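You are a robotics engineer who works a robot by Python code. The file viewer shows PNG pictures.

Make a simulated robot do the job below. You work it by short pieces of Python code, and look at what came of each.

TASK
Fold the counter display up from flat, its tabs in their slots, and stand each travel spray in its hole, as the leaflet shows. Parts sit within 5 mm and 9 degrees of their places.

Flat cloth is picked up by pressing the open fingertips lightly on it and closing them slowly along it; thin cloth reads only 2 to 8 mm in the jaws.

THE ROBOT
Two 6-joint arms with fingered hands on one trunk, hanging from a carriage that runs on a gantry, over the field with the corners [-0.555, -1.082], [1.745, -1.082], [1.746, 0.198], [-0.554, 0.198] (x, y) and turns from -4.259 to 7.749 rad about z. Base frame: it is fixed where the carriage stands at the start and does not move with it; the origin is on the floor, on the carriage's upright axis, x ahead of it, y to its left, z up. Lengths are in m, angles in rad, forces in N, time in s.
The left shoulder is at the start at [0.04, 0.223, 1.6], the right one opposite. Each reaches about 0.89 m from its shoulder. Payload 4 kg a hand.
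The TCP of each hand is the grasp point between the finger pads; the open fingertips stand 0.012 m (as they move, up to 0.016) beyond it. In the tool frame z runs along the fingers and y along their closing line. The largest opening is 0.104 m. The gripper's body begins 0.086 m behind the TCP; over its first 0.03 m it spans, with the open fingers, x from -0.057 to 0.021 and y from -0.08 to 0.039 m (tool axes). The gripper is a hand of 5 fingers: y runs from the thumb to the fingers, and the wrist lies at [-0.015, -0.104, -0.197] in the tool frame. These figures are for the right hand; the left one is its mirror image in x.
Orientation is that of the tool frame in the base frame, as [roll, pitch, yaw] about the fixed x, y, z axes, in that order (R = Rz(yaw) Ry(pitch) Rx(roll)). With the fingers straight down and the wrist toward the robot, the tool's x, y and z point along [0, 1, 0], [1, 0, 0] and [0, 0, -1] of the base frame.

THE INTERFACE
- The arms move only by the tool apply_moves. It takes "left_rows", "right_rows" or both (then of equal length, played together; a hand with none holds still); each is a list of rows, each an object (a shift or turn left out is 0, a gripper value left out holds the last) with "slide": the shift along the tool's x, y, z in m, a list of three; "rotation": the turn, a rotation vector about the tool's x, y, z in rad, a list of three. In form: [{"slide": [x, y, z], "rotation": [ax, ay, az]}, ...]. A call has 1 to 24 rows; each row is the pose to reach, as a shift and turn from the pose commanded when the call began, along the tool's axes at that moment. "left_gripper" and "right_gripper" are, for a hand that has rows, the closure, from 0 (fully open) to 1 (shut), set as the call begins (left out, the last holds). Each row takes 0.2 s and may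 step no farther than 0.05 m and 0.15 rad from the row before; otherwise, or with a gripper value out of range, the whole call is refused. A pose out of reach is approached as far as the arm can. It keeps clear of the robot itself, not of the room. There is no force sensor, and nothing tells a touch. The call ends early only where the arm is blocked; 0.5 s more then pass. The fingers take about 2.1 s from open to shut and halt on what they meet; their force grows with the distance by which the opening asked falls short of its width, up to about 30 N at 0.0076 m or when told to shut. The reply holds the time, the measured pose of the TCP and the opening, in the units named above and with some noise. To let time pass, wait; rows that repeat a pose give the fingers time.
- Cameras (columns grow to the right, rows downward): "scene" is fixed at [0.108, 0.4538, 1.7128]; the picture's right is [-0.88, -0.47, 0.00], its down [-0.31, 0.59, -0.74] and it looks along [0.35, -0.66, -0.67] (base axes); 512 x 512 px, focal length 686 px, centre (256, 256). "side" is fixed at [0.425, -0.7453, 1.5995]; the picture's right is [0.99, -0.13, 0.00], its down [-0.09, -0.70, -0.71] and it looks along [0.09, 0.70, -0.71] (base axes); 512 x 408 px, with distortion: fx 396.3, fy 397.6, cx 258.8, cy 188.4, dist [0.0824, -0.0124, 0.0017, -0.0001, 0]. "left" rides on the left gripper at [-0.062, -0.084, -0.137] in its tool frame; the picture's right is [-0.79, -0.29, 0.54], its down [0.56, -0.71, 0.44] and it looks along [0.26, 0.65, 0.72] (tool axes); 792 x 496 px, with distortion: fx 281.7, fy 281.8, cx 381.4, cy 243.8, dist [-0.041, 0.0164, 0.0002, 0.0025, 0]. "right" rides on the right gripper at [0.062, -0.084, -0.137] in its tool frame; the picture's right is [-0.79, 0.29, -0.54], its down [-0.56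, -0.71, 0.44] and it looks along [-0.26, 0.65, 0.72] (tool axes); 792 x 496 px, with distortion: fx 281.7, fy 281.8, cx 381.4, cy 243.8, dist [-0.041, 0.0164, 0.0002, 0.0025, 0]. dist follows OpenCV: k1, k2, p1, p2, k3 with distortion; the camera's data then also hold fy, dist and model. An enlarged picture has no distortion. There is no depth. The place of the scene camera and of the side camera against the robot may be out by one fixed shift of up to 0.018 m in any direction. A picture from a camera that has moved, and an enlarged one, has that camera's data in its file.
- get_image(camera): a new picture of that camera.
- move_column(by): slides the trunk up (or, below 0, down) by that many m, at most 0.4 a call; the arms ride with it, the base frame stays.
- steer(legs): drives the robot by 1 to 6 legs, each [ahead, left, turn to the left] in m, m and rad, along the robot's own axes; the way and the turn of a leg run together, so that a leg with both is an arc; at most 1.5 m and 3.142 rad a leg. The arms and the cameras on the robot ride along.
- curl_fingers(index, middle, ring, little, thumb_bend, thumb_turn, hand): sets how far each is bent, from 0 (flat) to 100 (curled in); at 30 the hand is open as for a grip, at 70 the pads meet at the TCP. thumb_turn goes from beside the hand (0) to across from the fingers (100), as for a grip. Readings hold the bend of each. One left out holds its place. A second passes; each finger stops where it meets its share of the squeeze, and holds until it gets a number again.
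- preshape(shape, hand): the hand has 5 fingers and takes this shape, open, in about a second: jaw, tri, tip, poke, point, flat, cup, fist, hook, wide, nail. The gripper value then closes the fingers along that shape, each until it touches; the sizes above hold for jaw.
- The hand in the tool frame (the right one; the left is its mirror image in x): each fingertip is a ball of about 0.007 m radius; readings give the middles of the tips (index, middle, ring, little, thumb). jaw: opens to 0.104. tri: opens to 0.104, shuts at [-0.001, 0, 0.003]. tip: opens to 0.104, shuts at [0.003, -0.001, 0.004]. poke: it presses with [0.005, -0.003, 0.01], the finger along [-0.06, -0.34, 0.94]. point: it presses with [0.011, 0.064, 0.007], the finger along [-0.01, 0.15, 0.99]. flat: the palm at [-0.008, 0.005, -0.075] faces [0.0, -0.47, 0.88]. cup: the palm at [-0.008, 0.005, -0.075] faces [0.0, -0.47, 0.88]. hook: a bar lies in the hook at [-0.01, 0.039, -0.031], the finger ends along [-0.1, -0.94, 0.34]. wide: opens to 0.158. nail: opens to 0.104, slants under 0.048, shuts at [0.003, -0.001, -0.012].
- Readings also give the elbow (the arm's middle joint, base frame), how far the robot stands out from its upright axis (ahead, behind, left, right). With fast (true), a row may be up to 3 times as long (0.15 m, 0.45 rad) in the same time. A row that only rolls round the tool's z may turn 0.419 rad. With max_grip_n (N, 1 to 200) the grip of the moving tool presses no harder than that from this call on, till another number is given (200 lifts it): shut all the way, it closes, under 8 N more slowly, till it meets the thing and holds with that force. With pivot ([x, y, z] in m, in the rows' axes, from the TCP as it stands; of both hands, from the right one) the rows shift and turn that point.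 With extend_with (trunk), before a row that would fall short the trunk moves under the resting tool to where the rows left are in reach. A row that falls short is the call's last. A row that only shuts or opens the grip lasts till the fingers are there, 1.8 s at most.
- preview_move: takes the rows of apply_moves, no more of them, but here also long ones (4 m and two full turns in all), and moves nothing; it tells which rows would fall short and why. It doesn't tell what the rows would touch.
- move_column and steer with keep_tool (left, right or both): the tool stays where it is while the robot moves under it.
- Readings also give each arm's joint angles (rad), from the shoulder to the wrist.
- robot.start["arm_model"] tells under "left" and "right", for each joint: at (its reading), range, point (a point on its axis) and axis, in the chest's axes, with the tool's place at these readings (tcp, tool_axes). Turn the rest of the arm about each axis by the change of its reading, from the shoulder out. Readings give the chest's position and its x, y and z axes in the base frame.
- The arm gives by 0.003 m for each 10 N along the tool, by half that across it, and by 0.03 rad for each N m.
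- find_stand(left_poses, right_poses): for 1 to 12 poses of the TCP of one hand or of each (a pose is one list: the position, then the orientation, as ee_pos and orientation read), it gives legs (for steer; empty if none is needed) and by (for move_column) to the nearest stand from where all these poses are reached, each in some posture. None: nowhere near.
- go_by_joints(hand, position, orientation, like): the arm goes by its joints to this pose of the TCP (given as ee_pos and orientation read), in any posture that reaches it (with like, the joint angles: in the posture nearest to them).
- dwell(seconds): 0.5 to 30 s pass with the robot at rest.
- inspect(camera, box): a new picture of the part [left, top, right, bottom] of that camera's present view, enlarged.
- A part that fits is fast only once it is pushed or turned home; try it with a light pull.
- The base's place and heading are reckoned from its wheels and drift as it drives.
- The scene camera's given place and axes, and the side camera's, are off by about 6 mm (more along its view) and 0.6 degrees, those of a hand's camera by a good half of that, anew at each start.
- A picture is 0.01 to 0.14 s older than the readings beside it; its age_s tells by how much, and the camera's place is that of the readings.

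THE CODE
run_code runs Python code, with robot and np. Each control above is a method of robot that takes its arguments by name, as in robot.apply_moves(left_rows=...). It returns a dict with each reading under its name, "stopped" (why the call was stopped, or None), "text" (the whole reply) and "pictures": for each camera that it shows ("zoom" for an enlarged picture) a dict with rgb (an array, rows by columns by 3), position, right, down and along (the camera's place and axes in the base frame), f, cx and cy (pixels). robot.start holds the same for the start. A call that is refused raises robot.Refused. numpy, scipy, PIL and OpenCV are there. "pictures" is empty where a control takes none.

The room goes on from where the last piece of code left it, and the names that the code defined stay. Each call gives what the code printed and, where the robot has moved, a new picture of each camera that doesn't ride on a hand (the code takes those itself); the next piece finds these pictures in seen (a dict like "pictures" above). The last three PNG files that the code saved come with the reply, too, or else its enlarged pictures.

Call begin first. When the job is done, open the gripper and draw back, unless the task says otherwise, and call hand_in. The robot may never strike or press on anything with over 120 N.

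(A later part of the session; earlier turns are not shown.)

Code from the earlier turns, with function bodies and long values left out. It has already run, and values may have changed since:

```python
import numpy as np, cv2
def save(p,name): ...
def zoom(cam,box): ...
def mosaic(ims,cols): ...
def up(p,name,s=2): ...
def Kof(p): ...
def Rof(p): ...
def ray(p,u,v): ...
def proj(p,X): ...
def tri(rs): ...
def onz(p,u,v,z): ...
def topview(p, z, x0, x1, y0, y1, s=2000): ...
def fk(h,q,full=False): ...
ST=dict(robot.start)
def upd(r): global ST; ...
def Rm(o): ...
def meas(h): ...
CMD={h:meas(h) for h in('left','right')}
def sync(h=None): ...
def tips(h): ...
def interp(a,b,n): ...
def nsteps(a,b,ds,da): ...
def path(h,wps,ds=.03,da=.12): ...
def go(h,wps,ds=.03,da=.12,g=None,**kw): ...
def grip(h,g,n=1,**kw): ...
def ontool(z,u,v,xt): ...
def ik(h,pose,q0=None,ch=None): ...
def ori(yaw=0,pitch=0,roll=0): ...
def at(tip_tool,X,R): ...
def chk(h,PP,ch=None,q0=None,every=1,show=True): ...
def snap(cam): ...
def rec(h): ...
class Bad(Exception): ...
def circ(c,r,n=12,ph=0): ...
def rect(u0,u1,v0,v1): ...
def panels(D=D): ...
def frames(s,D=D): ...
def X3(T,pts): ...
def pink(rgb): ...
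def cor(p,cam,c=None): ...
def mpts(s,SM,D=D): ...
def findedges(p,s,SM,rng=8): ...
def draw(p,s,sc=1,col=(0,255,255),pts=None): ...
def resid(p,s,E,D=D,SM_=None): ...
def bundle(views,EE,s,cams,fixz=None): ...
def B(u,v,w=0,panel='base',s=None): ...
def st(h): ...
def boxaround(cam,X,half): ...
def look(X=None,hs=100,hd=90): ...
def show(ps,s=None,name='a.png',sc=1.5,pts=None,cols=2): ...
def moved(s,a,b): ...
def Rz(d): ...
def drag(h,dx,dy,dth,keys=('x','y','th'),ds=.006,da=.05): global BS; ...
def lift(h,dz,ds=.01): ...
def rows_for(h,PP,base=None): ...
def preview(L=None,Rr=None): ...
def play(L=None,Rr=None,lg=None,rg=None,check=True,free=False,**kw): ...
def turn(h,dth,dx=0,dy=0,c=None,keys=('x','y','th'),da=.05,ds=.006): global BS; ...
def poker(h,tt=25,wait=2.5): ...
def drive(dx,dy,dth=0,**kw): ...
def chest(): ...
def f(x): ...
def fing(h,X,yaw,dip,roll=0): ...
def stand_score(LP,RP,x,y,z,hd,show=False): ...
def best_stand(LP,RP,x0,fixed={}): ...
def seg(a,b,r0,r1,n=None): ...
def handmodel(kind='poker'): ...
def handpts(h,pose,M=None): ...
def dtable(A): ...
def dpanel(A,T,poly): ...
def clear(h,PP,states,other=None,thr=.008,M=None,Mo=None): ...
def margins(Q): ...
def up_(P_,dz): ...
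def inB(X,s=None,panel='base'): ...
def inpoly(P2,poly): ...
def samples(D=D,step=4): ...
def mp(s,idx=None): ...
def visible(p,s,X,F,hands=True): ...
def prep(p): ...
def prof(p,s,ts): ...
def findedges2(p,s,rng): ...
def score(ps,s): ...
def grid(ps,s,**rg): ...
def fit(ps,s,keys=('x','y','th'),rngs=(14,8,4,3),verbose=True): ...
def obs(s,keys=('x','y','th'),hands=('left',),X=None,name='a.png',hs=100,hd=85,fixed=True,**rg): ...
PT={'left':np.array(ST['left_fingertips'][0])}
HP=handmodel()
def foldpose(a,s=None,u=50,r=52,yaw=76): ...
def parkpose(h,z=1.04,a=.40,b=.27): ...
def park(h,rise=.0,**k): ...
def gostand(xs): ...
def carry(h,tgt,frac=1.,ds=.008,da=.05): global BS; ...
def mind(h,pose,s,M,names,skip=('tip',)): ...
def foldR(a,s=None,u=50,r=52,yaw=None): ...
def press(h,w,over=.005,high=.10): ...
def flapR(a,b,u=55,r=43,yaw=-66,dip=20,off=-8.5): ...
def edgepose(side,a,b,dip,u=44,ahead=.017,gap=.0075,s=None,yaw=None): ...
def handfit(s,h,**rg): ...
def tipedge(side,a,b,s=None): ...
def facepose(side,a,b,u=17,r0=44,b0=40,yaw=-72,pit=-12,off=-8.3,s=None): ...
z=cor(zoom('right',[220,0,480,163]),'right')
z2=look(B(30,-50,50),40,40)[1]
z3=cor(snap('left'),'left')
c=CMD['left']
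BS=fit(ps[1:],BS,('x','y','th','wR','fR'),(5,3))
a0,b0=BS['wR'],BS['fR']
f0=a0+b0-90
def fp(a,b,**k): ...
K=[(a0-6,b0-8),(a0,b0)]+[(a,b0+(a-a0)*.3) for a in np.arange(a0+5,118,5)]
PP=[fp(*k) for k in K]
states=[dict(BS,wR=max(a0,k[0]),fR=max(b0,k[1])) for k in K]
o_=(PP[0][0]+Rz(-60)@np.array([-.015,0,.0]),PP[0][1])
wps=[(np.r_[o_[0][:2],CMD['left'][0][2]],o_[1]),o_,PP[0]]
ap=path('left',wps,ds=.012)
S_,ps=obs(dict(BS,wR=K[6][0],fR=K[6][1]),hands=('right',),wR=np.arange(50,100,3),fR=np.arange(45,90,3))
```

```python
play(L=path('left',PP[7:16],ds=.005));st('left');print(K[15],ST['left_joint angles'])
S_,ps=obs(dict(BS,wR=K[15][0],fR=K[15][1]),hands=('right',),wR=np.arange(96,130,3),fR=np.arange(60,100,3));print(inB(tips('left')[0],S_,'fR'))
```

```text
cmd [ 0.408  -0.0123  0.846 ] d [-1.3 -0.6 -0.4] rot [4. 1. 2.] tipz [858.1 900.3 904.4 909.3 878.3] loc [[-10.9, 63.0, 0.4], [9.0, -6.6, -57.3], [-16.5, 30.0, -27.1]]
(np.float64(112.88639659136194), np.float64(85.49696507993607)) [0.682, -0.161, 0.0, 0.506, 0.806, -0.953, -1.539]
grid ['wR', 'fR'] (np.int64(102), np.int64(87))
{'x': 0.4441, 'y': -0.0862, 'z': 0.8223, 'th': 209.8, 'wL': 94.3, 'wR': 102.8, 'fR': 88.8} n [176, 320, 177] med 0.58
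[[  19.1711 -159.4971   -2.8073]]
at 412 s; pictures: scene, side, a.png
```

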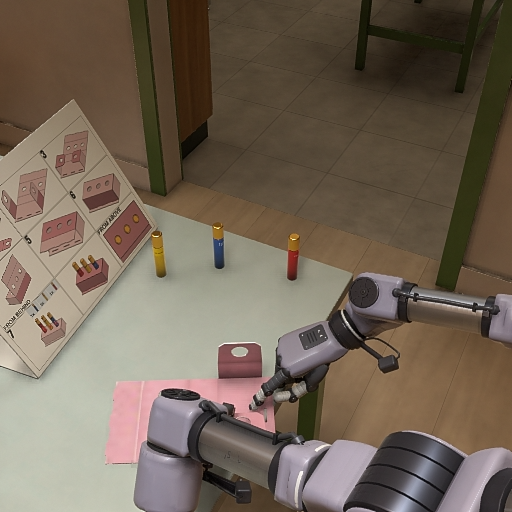

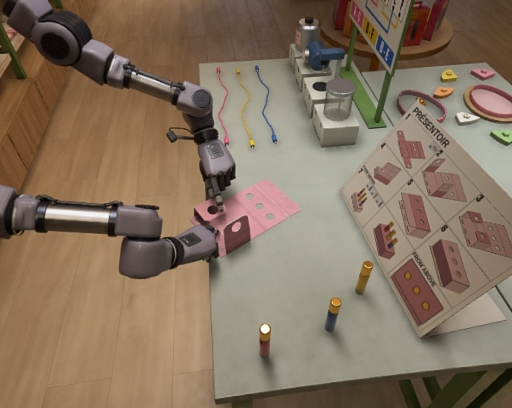

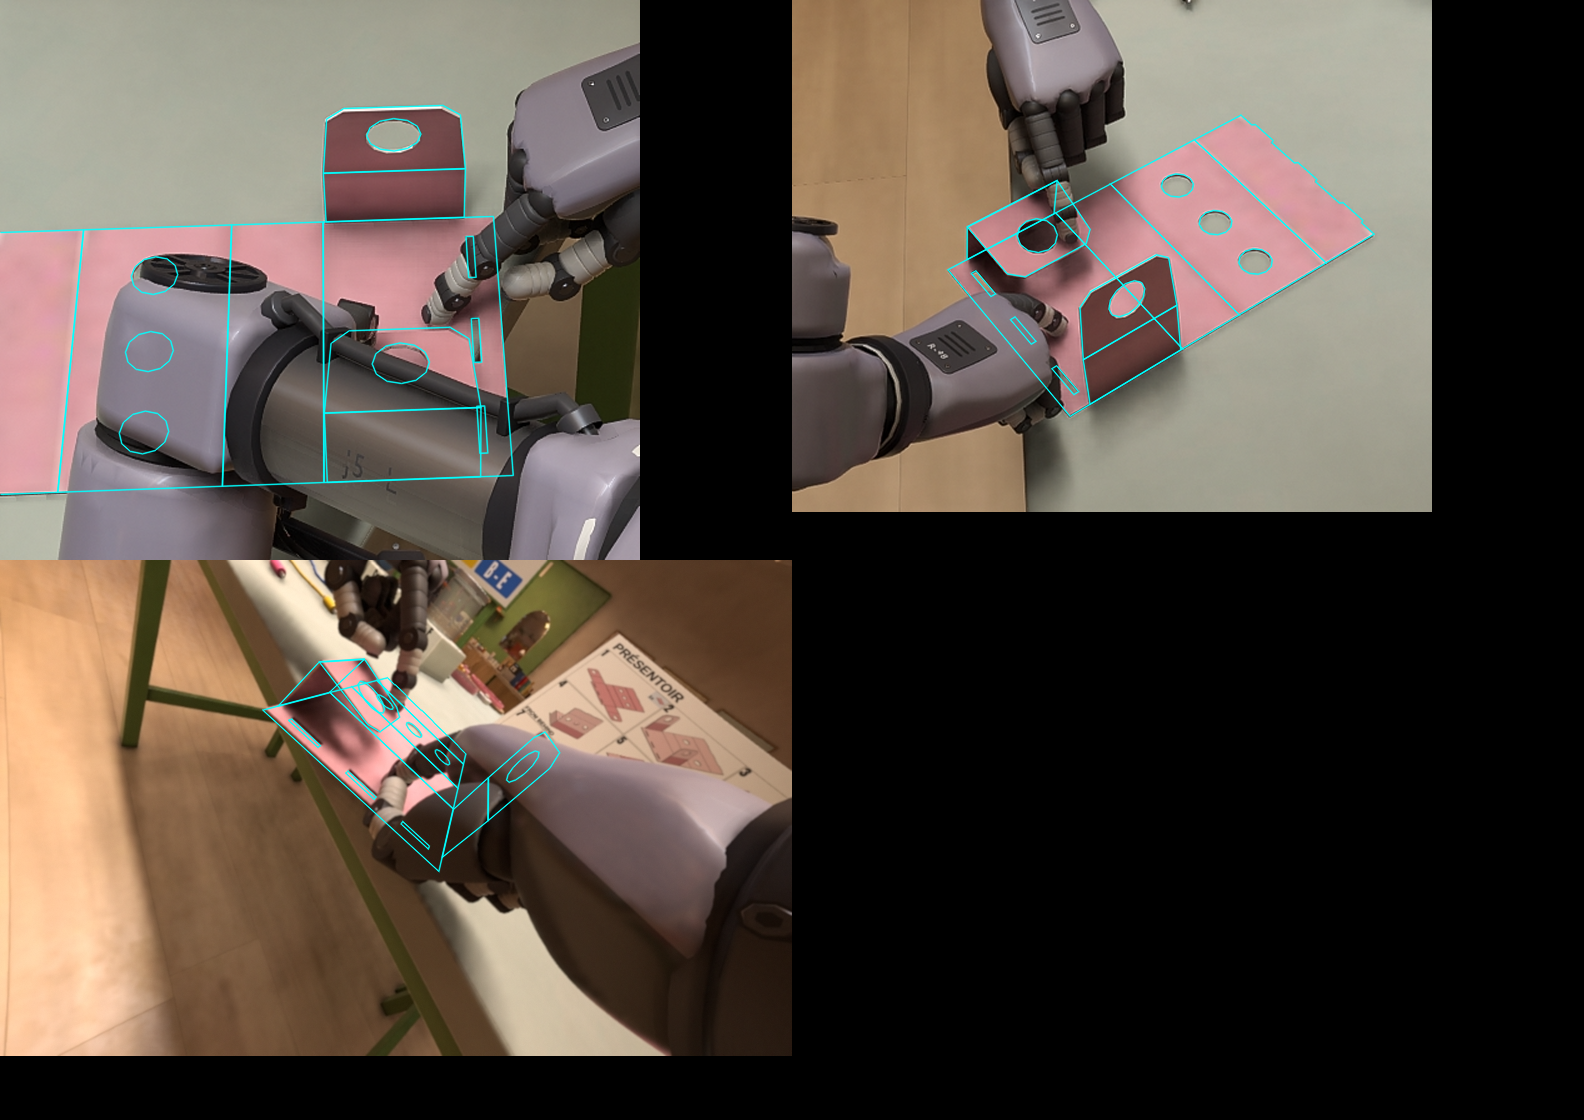

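```python
def ptip(side,a,b,r,u=18,off=-6):
    s=dict(BS);s['w'+side]=a;s['f'+side]=b;return B(u,(117.5+r)*(1 if side=='L' else -1),off,'f'+side,s)
c=CMD['left'];p0=ptip('R',103,89,42)
PP=[(c[0]+ptip('R',103-3*t,89+22*t,42-2.5*t)-p0,c[1]) for t in np.linspace(0,1,7)[1:]]
clear('left',PP,[dict(BS,wR=103-3*t,fR=89+22*t) for t in np.linspace(0,1,7)[1:]],CMD['right'],M=HP,Mo=HP)
play(L=PP);st('left')
S_,ps=obs(dict(BS,wR=100,fR=111),hands=('right',),wR=np.arange(86,116,2),fR=np.arange(95,125,3));print(inB(tips('left')[0],S_,'fR'))
```

```text
left clear: {'tip/fR': (-4.3, 1), 'index/fR': (1.0, 5), 'thumb/wR': (-5.4, 5), 'thumb/fR': (-5.5, 5), 'curled/fR': (5.6, 4), 'curled/wR': (5.1, 5)}
cmd [ 0.4043 -0.0057  0.8342] d [-1.4  0.   2.3] rot [2. 1. 2.] tipz [849.1 891.2 895.2 900.1 870.2] loc [[-10.9, 63.0, 0.4], [9.0, -6.6, -57.3], [-17.0, 31.6, -27.8]]
grid ['wR', 'fR'] (np.int64(100), np.int64(110))
{'x': 0.444, 'y': -0.086, 'z': 0.8223, 'th': 209.8, 'wL': 94.3, 'wR': 99.3, 'fR': 110.5} n [184, 316, 188] med 0.56
[[  18.8806 -156.4964   -4.8299]]
at 414 s; pictures: scene, side, a.png
```

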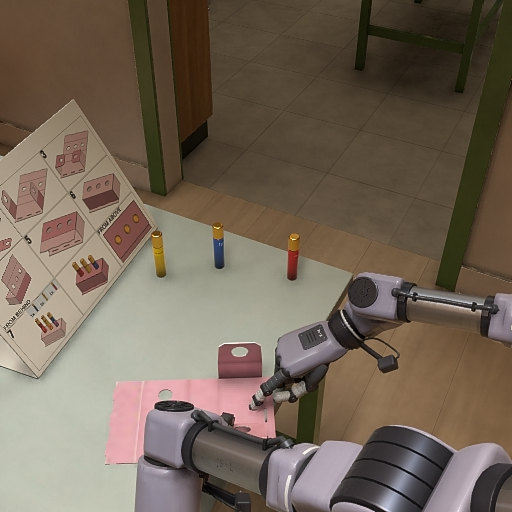

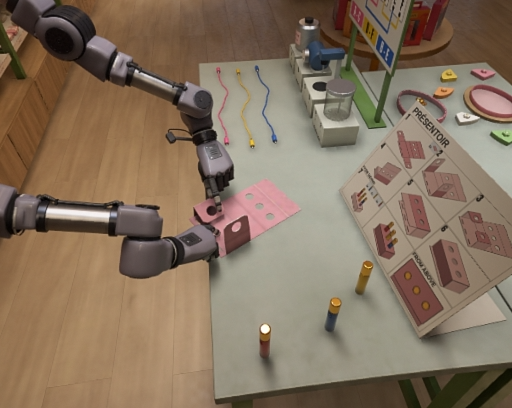

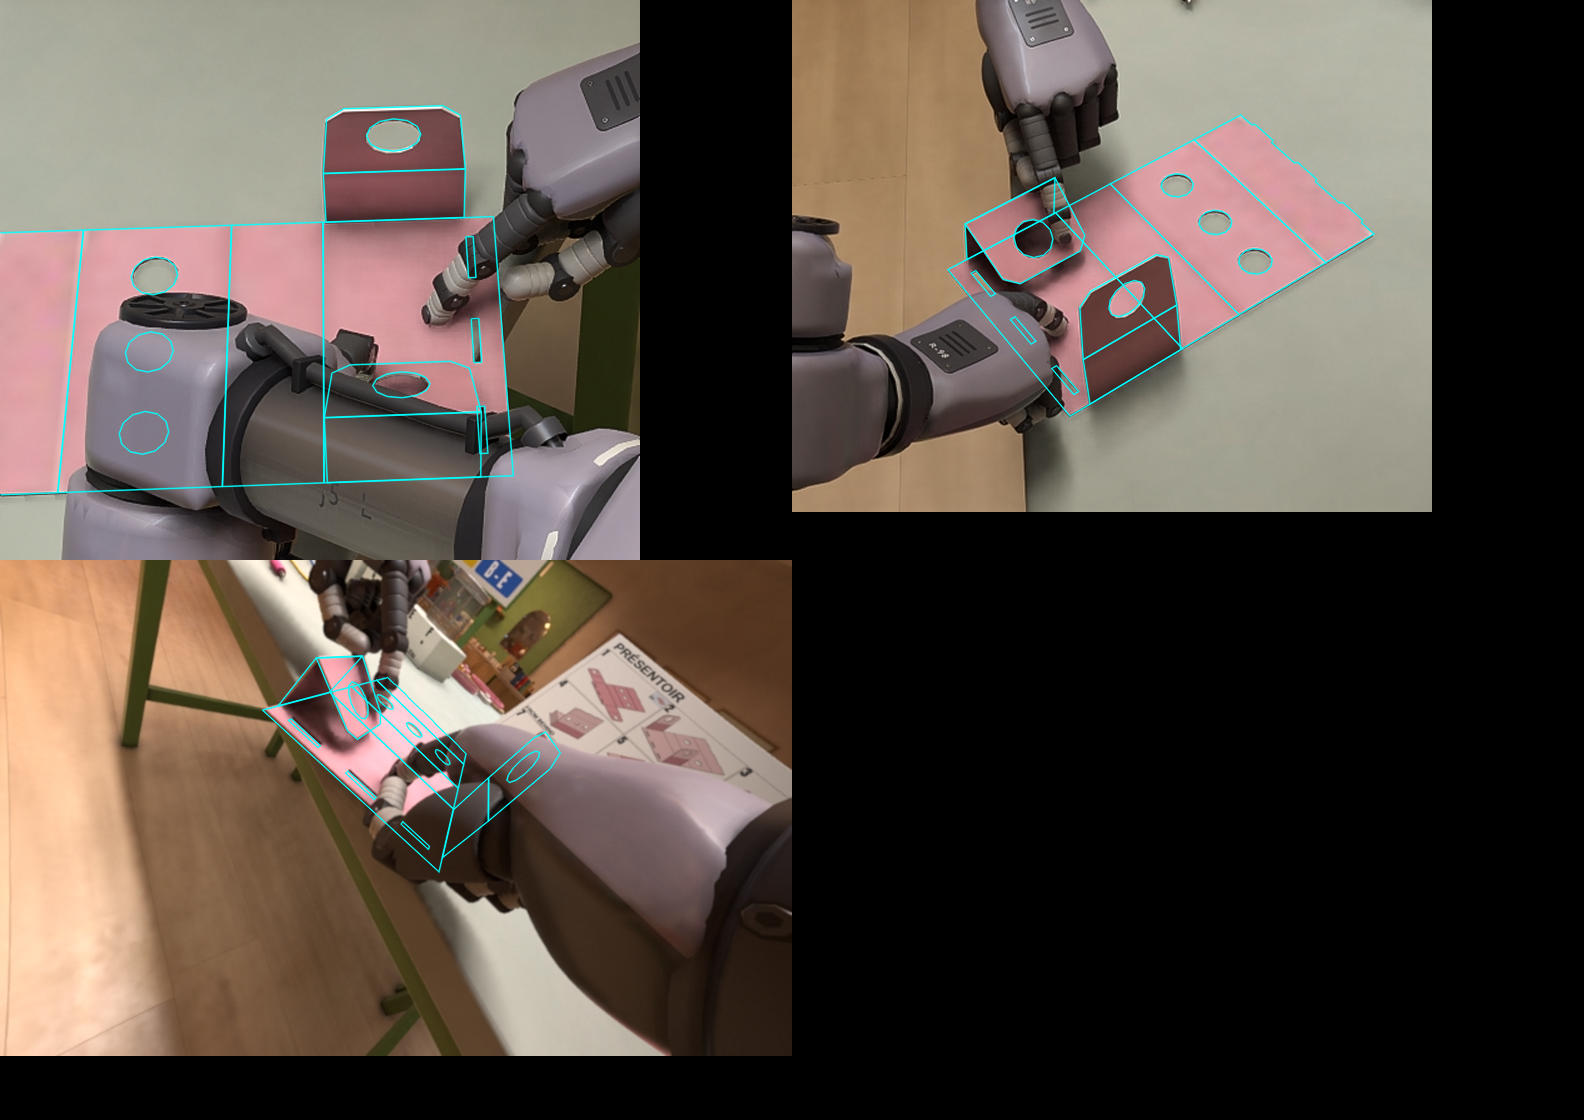

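```python
upd(robot.dwell(seconds=10))
c=CMD['left'];v_in=Rz(BS['th'])@np.array([0,1.,0])
go('left',[(c[0]+[0,0,.015]+v_in*.002,c[1]),(c[0]+[0,0,.03]-v_in*.004,c[1]),(c[0]+[0,0,.05]-v_in*.015,c[1]),(c[0]+[0,0,.09]-v_in*.04,c[1])],ds=.006)
BS,ps=obs(dict(BS,wR=80,fR=86),hands=('right','left'),wR=np.arange(60,100,2),fR=np.arange(70,104,3))
```

```text
grid ['wR', 'fR'] (np.int64(74), np.int64(85))
{'x': 0.4439, 'y': -0.0861, 'z': 0.8223, 'th': 209.9, 'wL': 94.3, 'wR': 74.4, 'fR': 86.0} n [172, 345, 172, 272] med 0.55
at 428 s; pictures: scene, side, a.png
```

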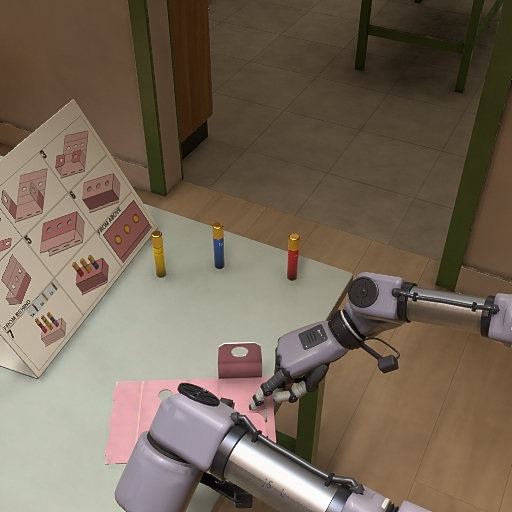

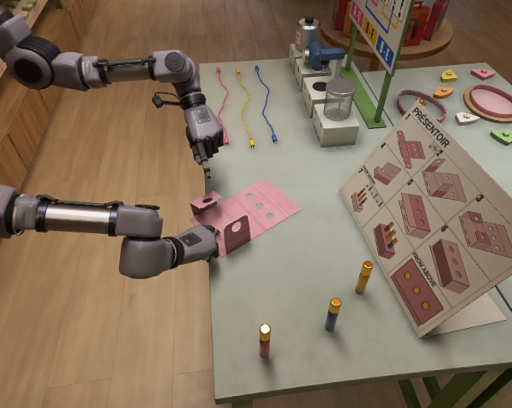

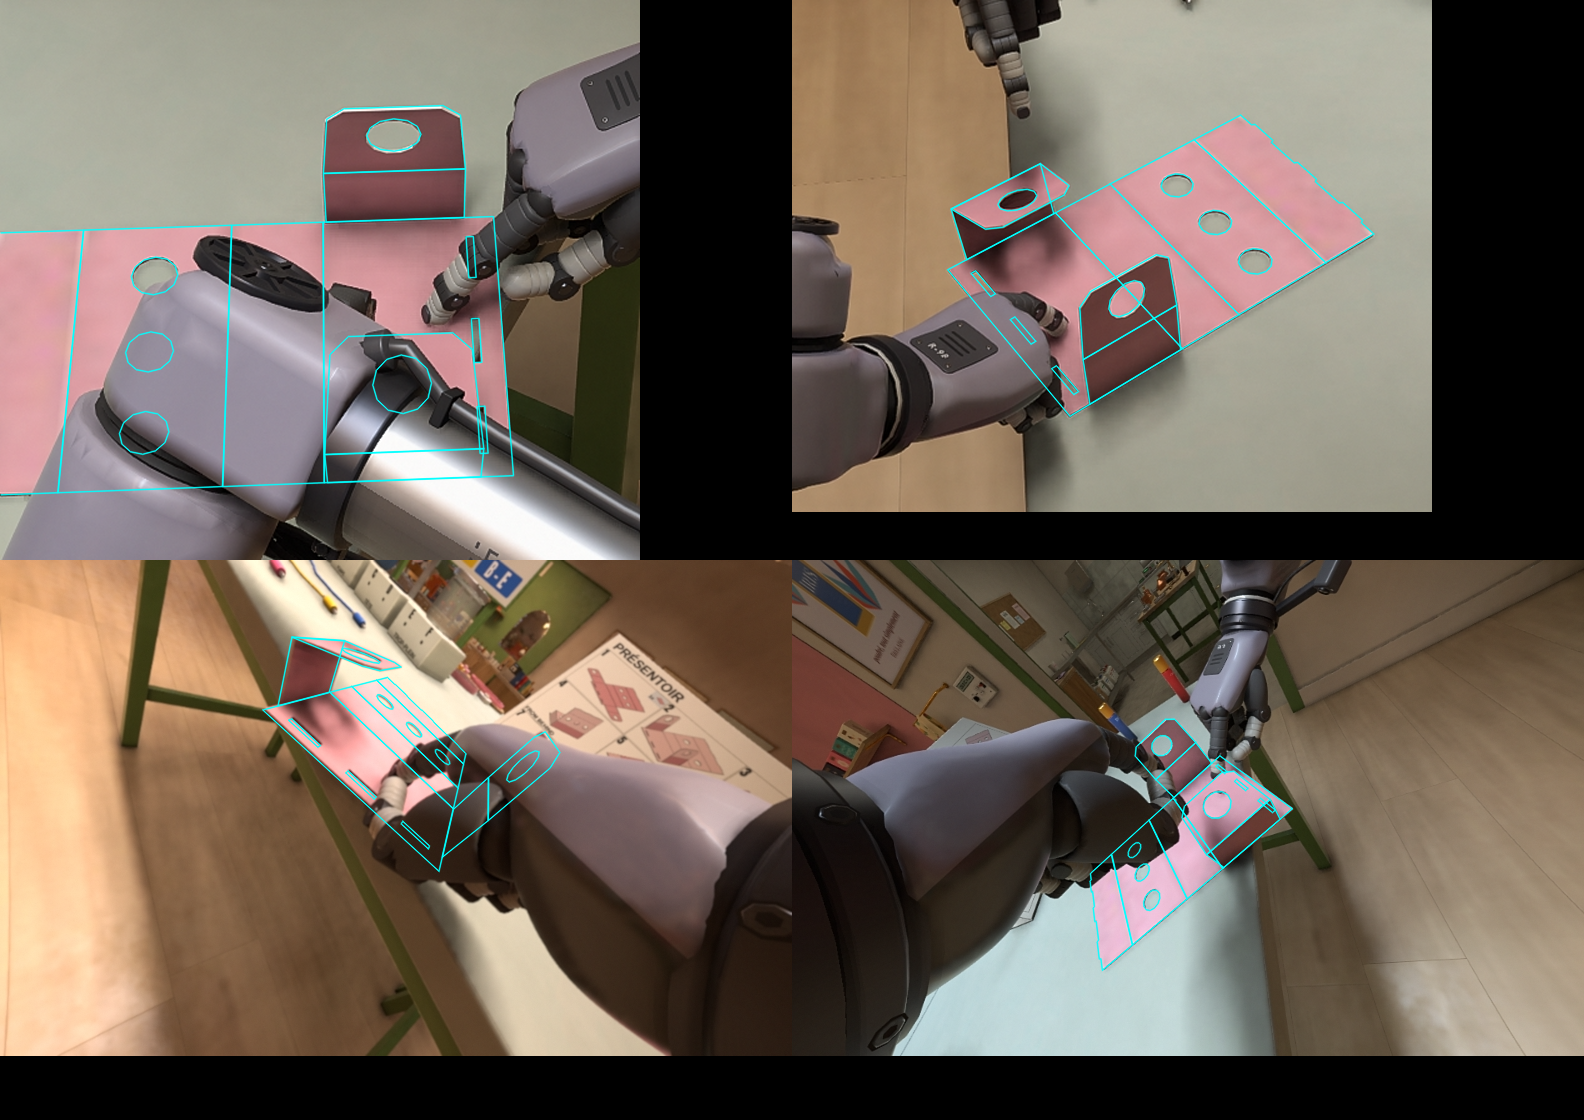

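```python
def wallpose(side,a,u=42,r=31,yaw=-66,pit=-22,off=-8.3):
    s=dict(BS);s['w'+side]=a;sg=1 if side=='L' else -1;h='right' if side=='L' else 'left'
    return at(PT[h],B(u,sg*(75+r),off,'w'+side,s),ori(yaw,pit))
angs=np.arange(70,116,5);PP=[wallpose('R',a) for a in angs]
o_=(PP[0][0]-v_in*.02,PP[0][1]);wps=[(np.r_[o_[0][:2],CMD['left'][0][2]],o_[1]),o_,PP[0]]
ap=path('left',wps,ds=.012);clear('left',ap,BS,CMD['right'],M=HP,Mo=HP);clear('left',PP,[dict(BS,wR=max(a,74)) for a in angs],CMD['right'],M=HP,Mo=HP);chk('left',ap+PP)
go('left',wps,ds=.012,free=True);play(L=PP[1:]);st('left')
S_,ps=obs(dict(BS,wR=113),hands=('right',),wR=np.arange(96,126,2),fR=np.arange(80,95,3));print(inB(tips('left')[0],S_,'wR'))
```

```text
left clear: {'tip/wR': (1.2, 15), 'tip/fR': (7.9, 15)}
left clear: {'tip/wR': (-1.2, 1), 'tip/fR': (5.5, 1), 'index/wR': (6.8, 1)}
left maxerr 0.0000 maxstep 0.07 qend [ 0.36 -0.09  0.    0.93  1.01 -0.99 -1.56] min|q6| 0.99 q2min -0.12
cmd [0.3598 0.0104 0.8306] d [-0.2  1.3  0.3] rot [-8. -0. -1.] tipz [855.5 881.3 884.5 888.9 867.6] loc [[-10.8, 62.4, -0.8], [9.0, -6.6, -57.3], [-18.1, 31.3, -26.7]]
grid ['wR', 'fR'] (np.int64(114), np.int64(83))
{'x': 0.4439, 'y': -0.086, 'z': 0.8223, 'th': 209.8, 'wL': 94.3, 'wR': 115.4, 'fR': 82.5} n [278, 317, 160] med 0.57
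[[  41.1543 -106.8276  -10.3465]]
at 434 s; pictures: scene, side, a.png
```

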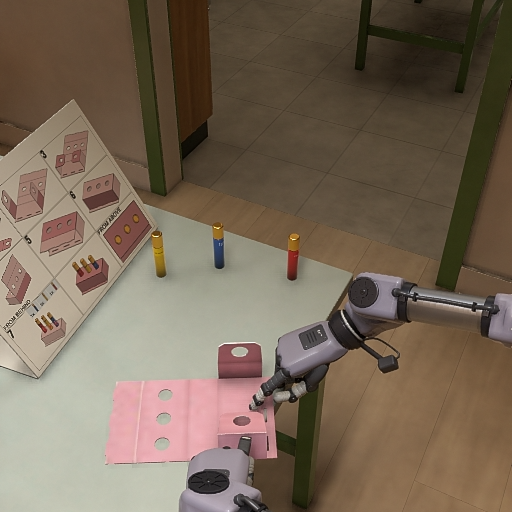

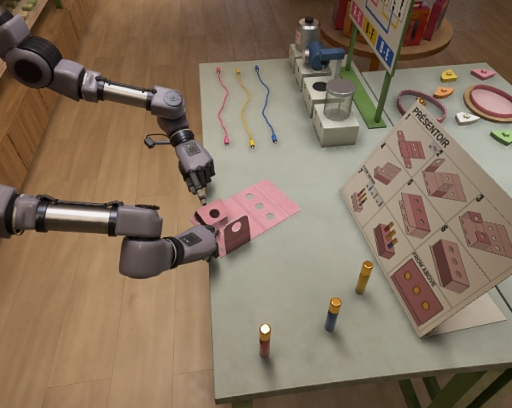

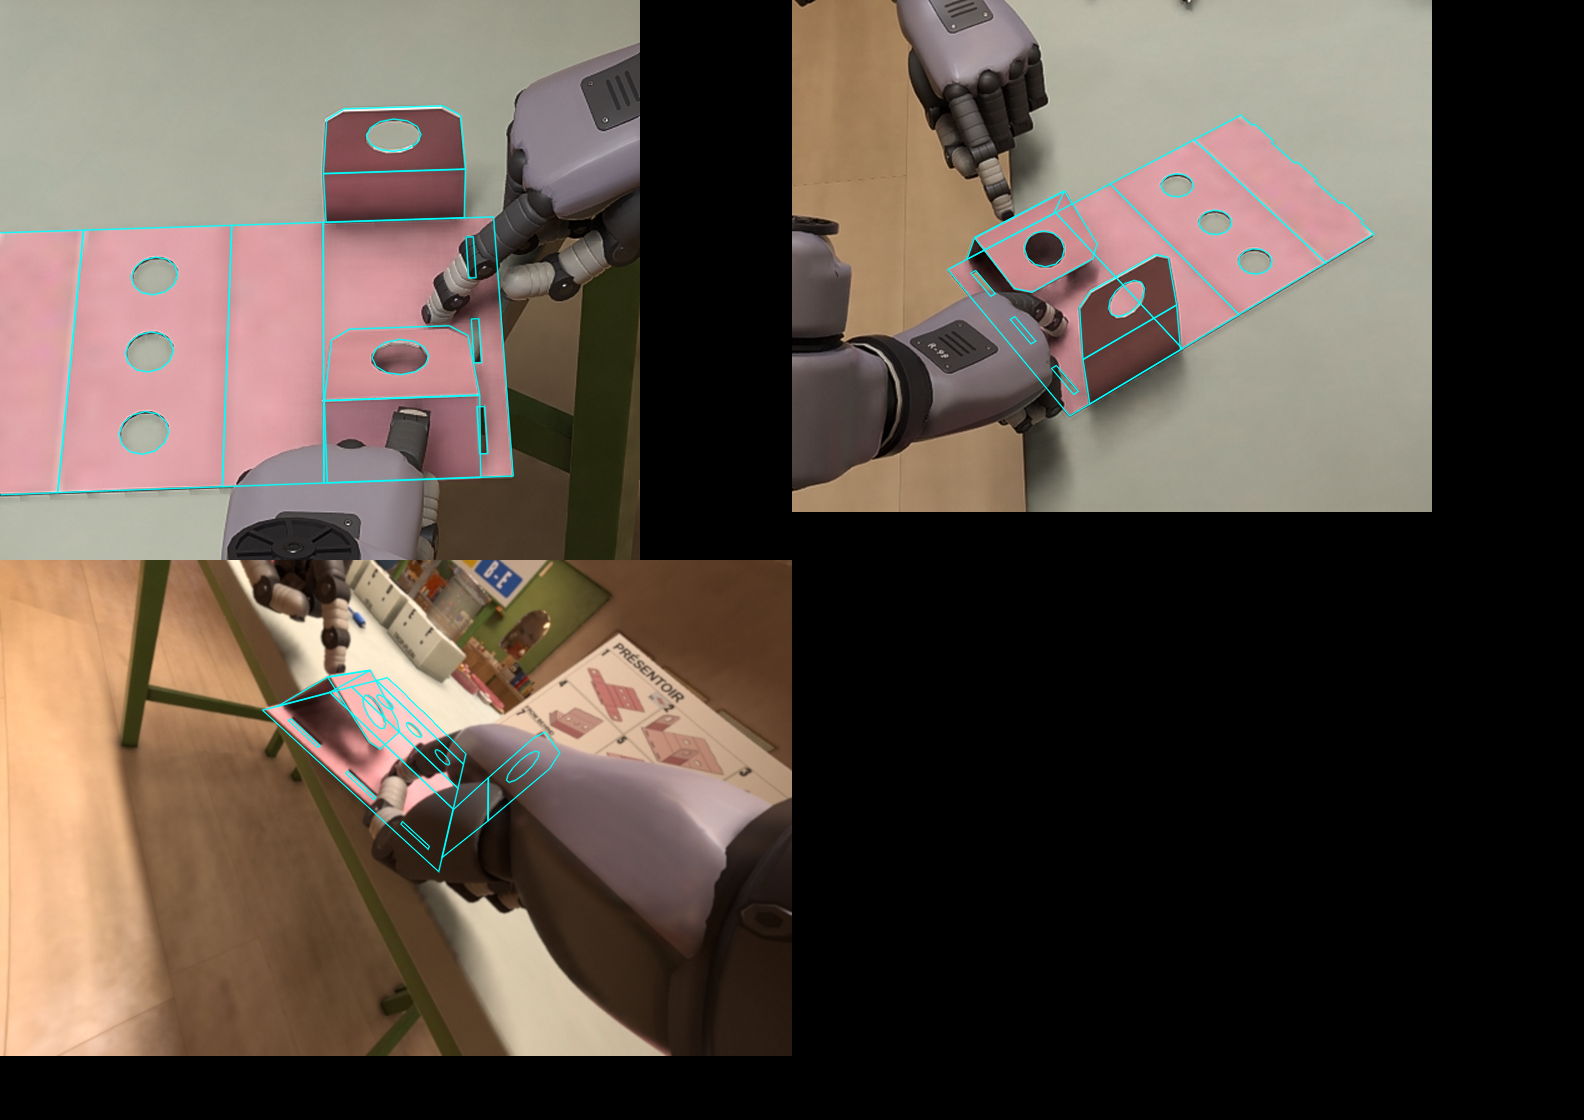

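```python
upd(robot.dwell(seconds=10))
play(L=PP[::-1]);c=CMD['left'];go('left',[(c[0]-v_in*.03+[0,0,.02],c[1]),(c[0]-v_in*.06+[0,0,.10],c[1])],free=True)
BS,ps=obs(dict(BS,wR=89,fR=85),hands=('right','left'),wR=np.arange(76,100,2),fR=np.arange(76,96,2))
```

```text
grid ['wR', 'fR'] (np.int64(90), np.int64(86))
{'x': 0.4441, 'y': -0.0857, 'z': 0.8223, 'th': 209.7, 'wL': 94.3, 'wR': 90.3, 'fR': 84.8} n [302, 332, 165, 257] med 0.61
at 448 s; pictures: scene, side, a.png
```

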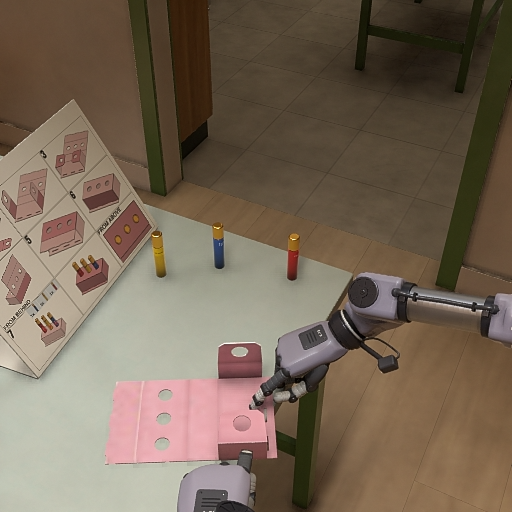

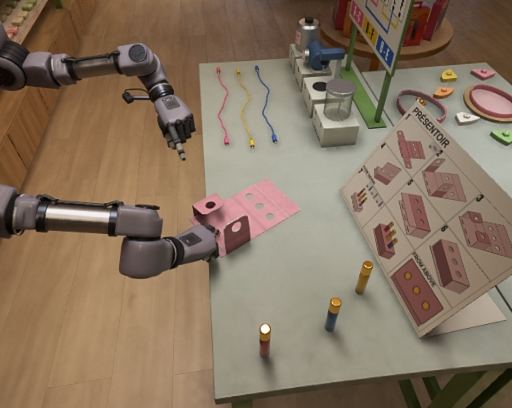

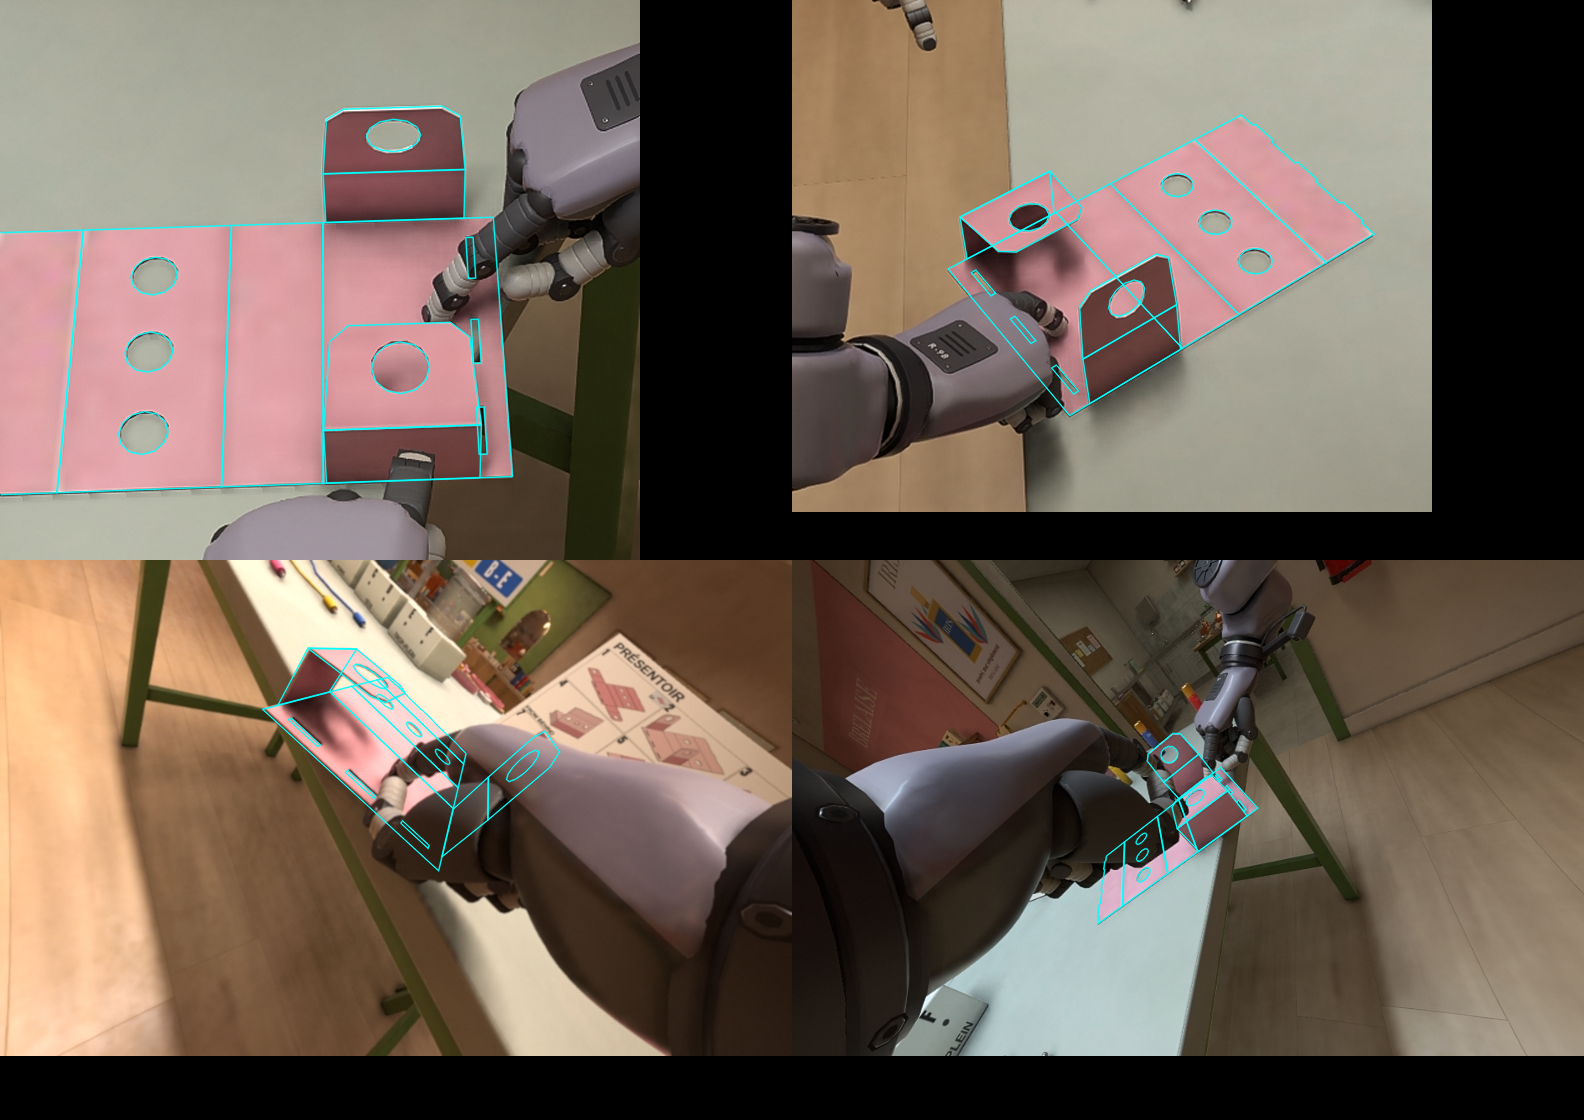

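```python
lift('right',.012,ds=.004);c=CMD['right'];go('right',[(c[0]+[-.02,-.015,.06],c[1]),(c[0]+[-.04,-.04,.14],c[1])],free=True)
park('right',z=1.06);park('left',z=1.08,a=.38,b=.25)
upd(robot.preshape(shape='jaw',hand='right'))
BS,ps=obs(BS,hands=('right',),keys=('wR','fR'),wL=np.arange(88,100,2),fL=np.arange(-4,8,2))
tgt=dict(BS,x=.464,y=-.075,th=90)
g0=(B(42,117.5+10,-.75,'fL'),ori(BS['th']-90+6,4));g1=(B(42,117.5+10,-.75,'fL',tgt),ori(tgt['th']-90+6,4))
xs=best_stand([],[up_(g0,.08),g0,g1,up_(g1,.08)],[-.04,.08,1.46,18])
```

```text
grid ['wL', 'fL'] (np.int64(94), np.int64(0))
{'x': 0.4396, 'y': -0.0886, 'z': 0.8223, 'th': 209.7, 'wL': 92.5, 'fL': 4.4, 'wR': 89.7, 'fR': 85.4} n [311, 356, 273] med 0.51
   right [-0.11  0.81  0.    1.65  1.38 -1.59 -1.7 ] 0.0
   right [ 0.    0.62  0.    1.36  1.18 -1.59 -1.92] 0.0
   right [-0.37 -0.01  0.    1.81 -0.24 -0.9   0.43] 0.0
   right [-0.38 -0.02  0.    2.08 -0.21 -1.16  0.36] 0.0
stand [-0.0418  0.0909  1.4673 25.2055] score 1.017319038720521
at 456 s; pictures: scene, side, a.png
```

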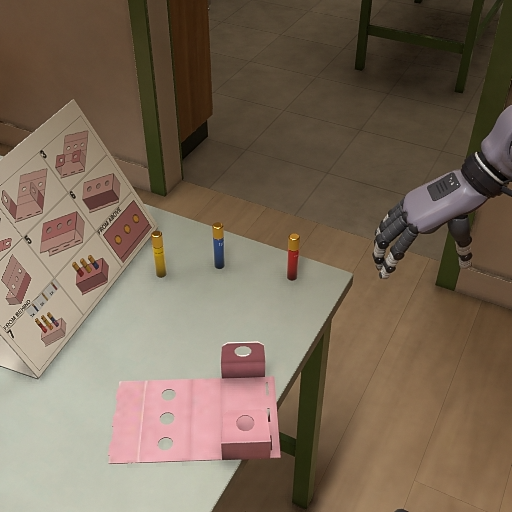

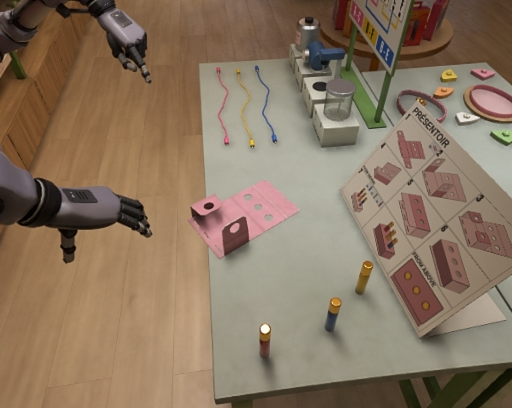

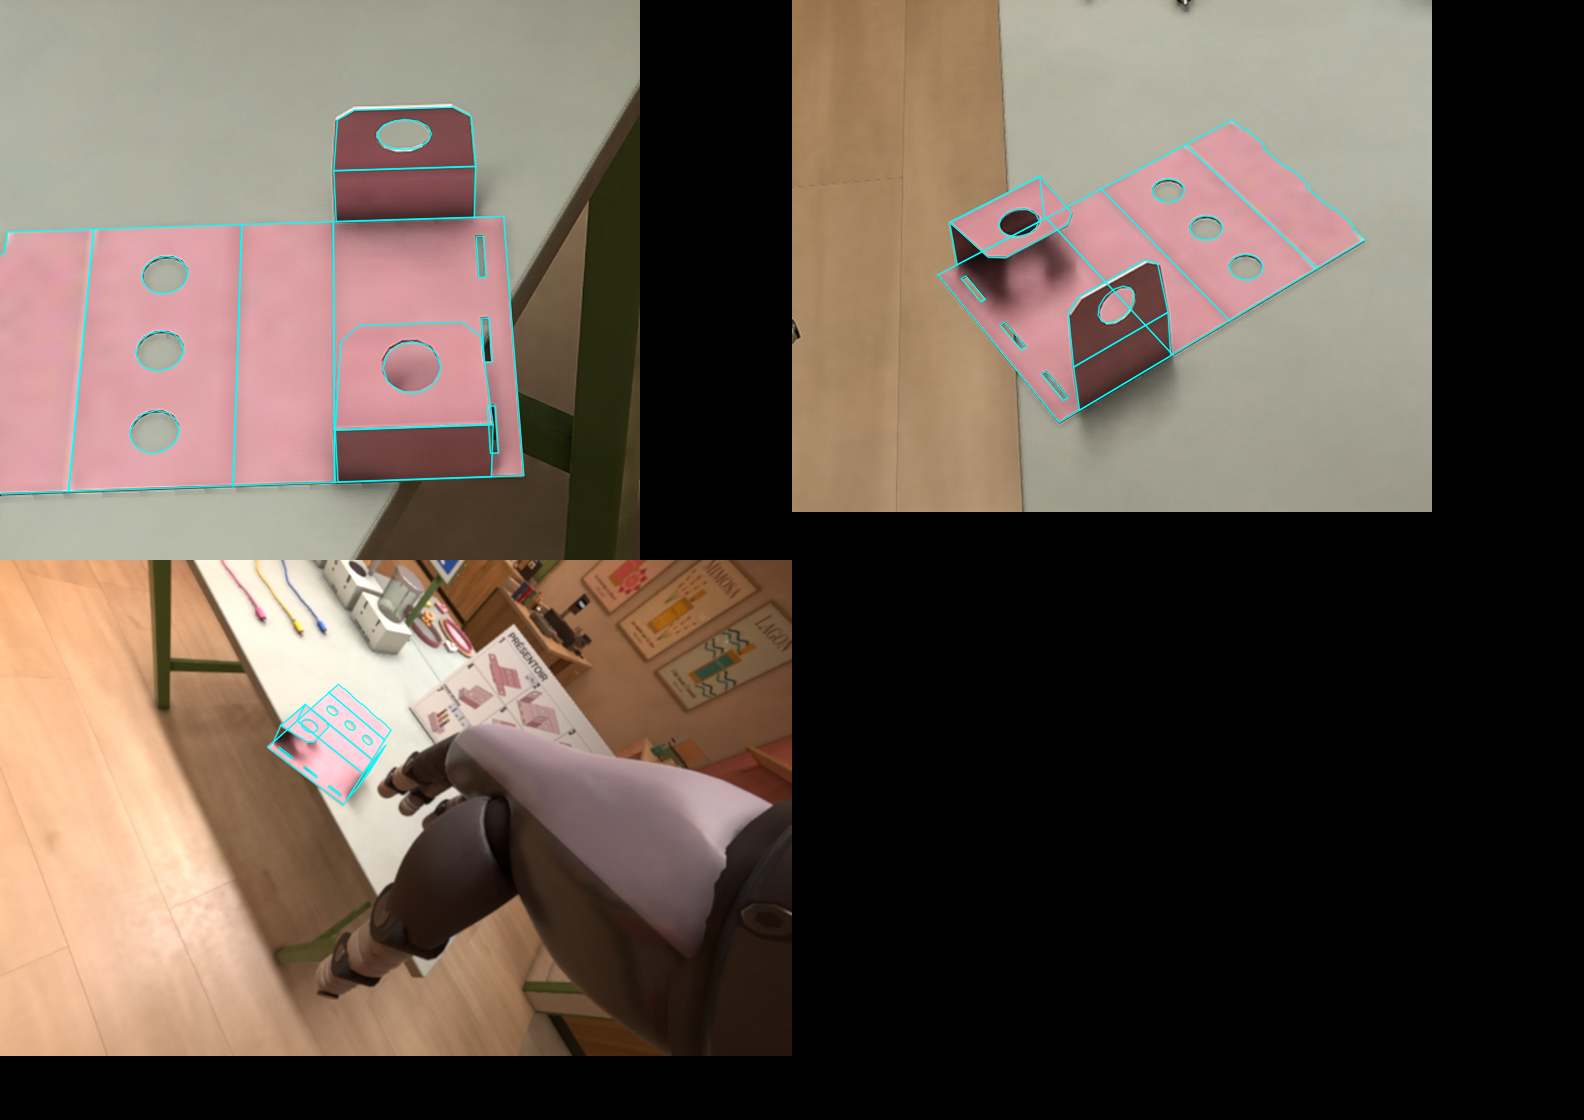

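```python
gostand([-.045,.09,1.45,24])
grip('right',.55,3,max_grip_n=10)
go('right',[up_(g0,.12),up_(g0,.075)],free=True)
BS,ps=obs(BS,hands=('right',),name=None,keys=('wL','fL'));fit(ps[2:],BS,('x','y','th'),(5,3))
g0=(B(42,117.5+10,-.75,'fL'),ori(BS['th']-90+5,4))
go('right',[up_(g0,.03),g0],ds=.012,free=True)
grip('right',1,6,max_grip_n=10);st('right')
BS,ps=obs(BS,hands=('right',),name=None,wL=np.arange(88,102,2))
carry('right',tgt,.4)
BS,ps=obs(BS,hands=('right',),wL=np.arange(84,104,2))
```

```text
robot [-0.0434, 0.0899, 0.414] [-0.0438, 0.0889, 1.4502] [0.9165, 0.4, 0.0001] 
{'x': 0.4396, 'y': -0.0886, 'z': 0.8223, 'th': 209.7, 'wL': 92.5, 'fL': 4.4, 'wR': 89.7, 'fR': 85.4} n [297, 300, 214] med 0.53
{'x': 0.4387, 'y': -0.0882, 'z': 0.8223, 'th': 209.6, 'wL': 92.5, 'fL': 4.4, 'wR': 89.7, 'fR': 85.4} n [219] med 0.33
cmd [ 0.4386 -0.1733  0.8745] d [-1.  -1.5 -0.3] rot [0. 3. 4.] tipz [871.2 871.1 873.5 886.5 871.4] loc [[6.4, 3.7, 2.8], [-10.1, 4.5, 2.8], [0.4, -9.3, 3.4]]
grid ['wL'] (np.int64(92),)
{'x': 0.4416, 'y': -0.0913, 'z': 0.8223, 'th': 209.6, 'wL': 93.6, 'fL': 4.4, 'wR': 89.7, 'fR': 85.4} n [291, 243, 234] med 0.67
expect 0.4505853506355689 -0.08476625545639295 161.7583547895592
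grid ['wL'] (np.int64(94),)
{'x': 0.4523, 'y': -0.0881, 'z': 0.8223, 'th': 160.4, 'wL': 94.0, 'fL': 4.4, 'wR': 89.7, 'fR': 85.4} n [298, 275, 250] med 0.77
at 475 s; pictures: scene, side, a.png
```

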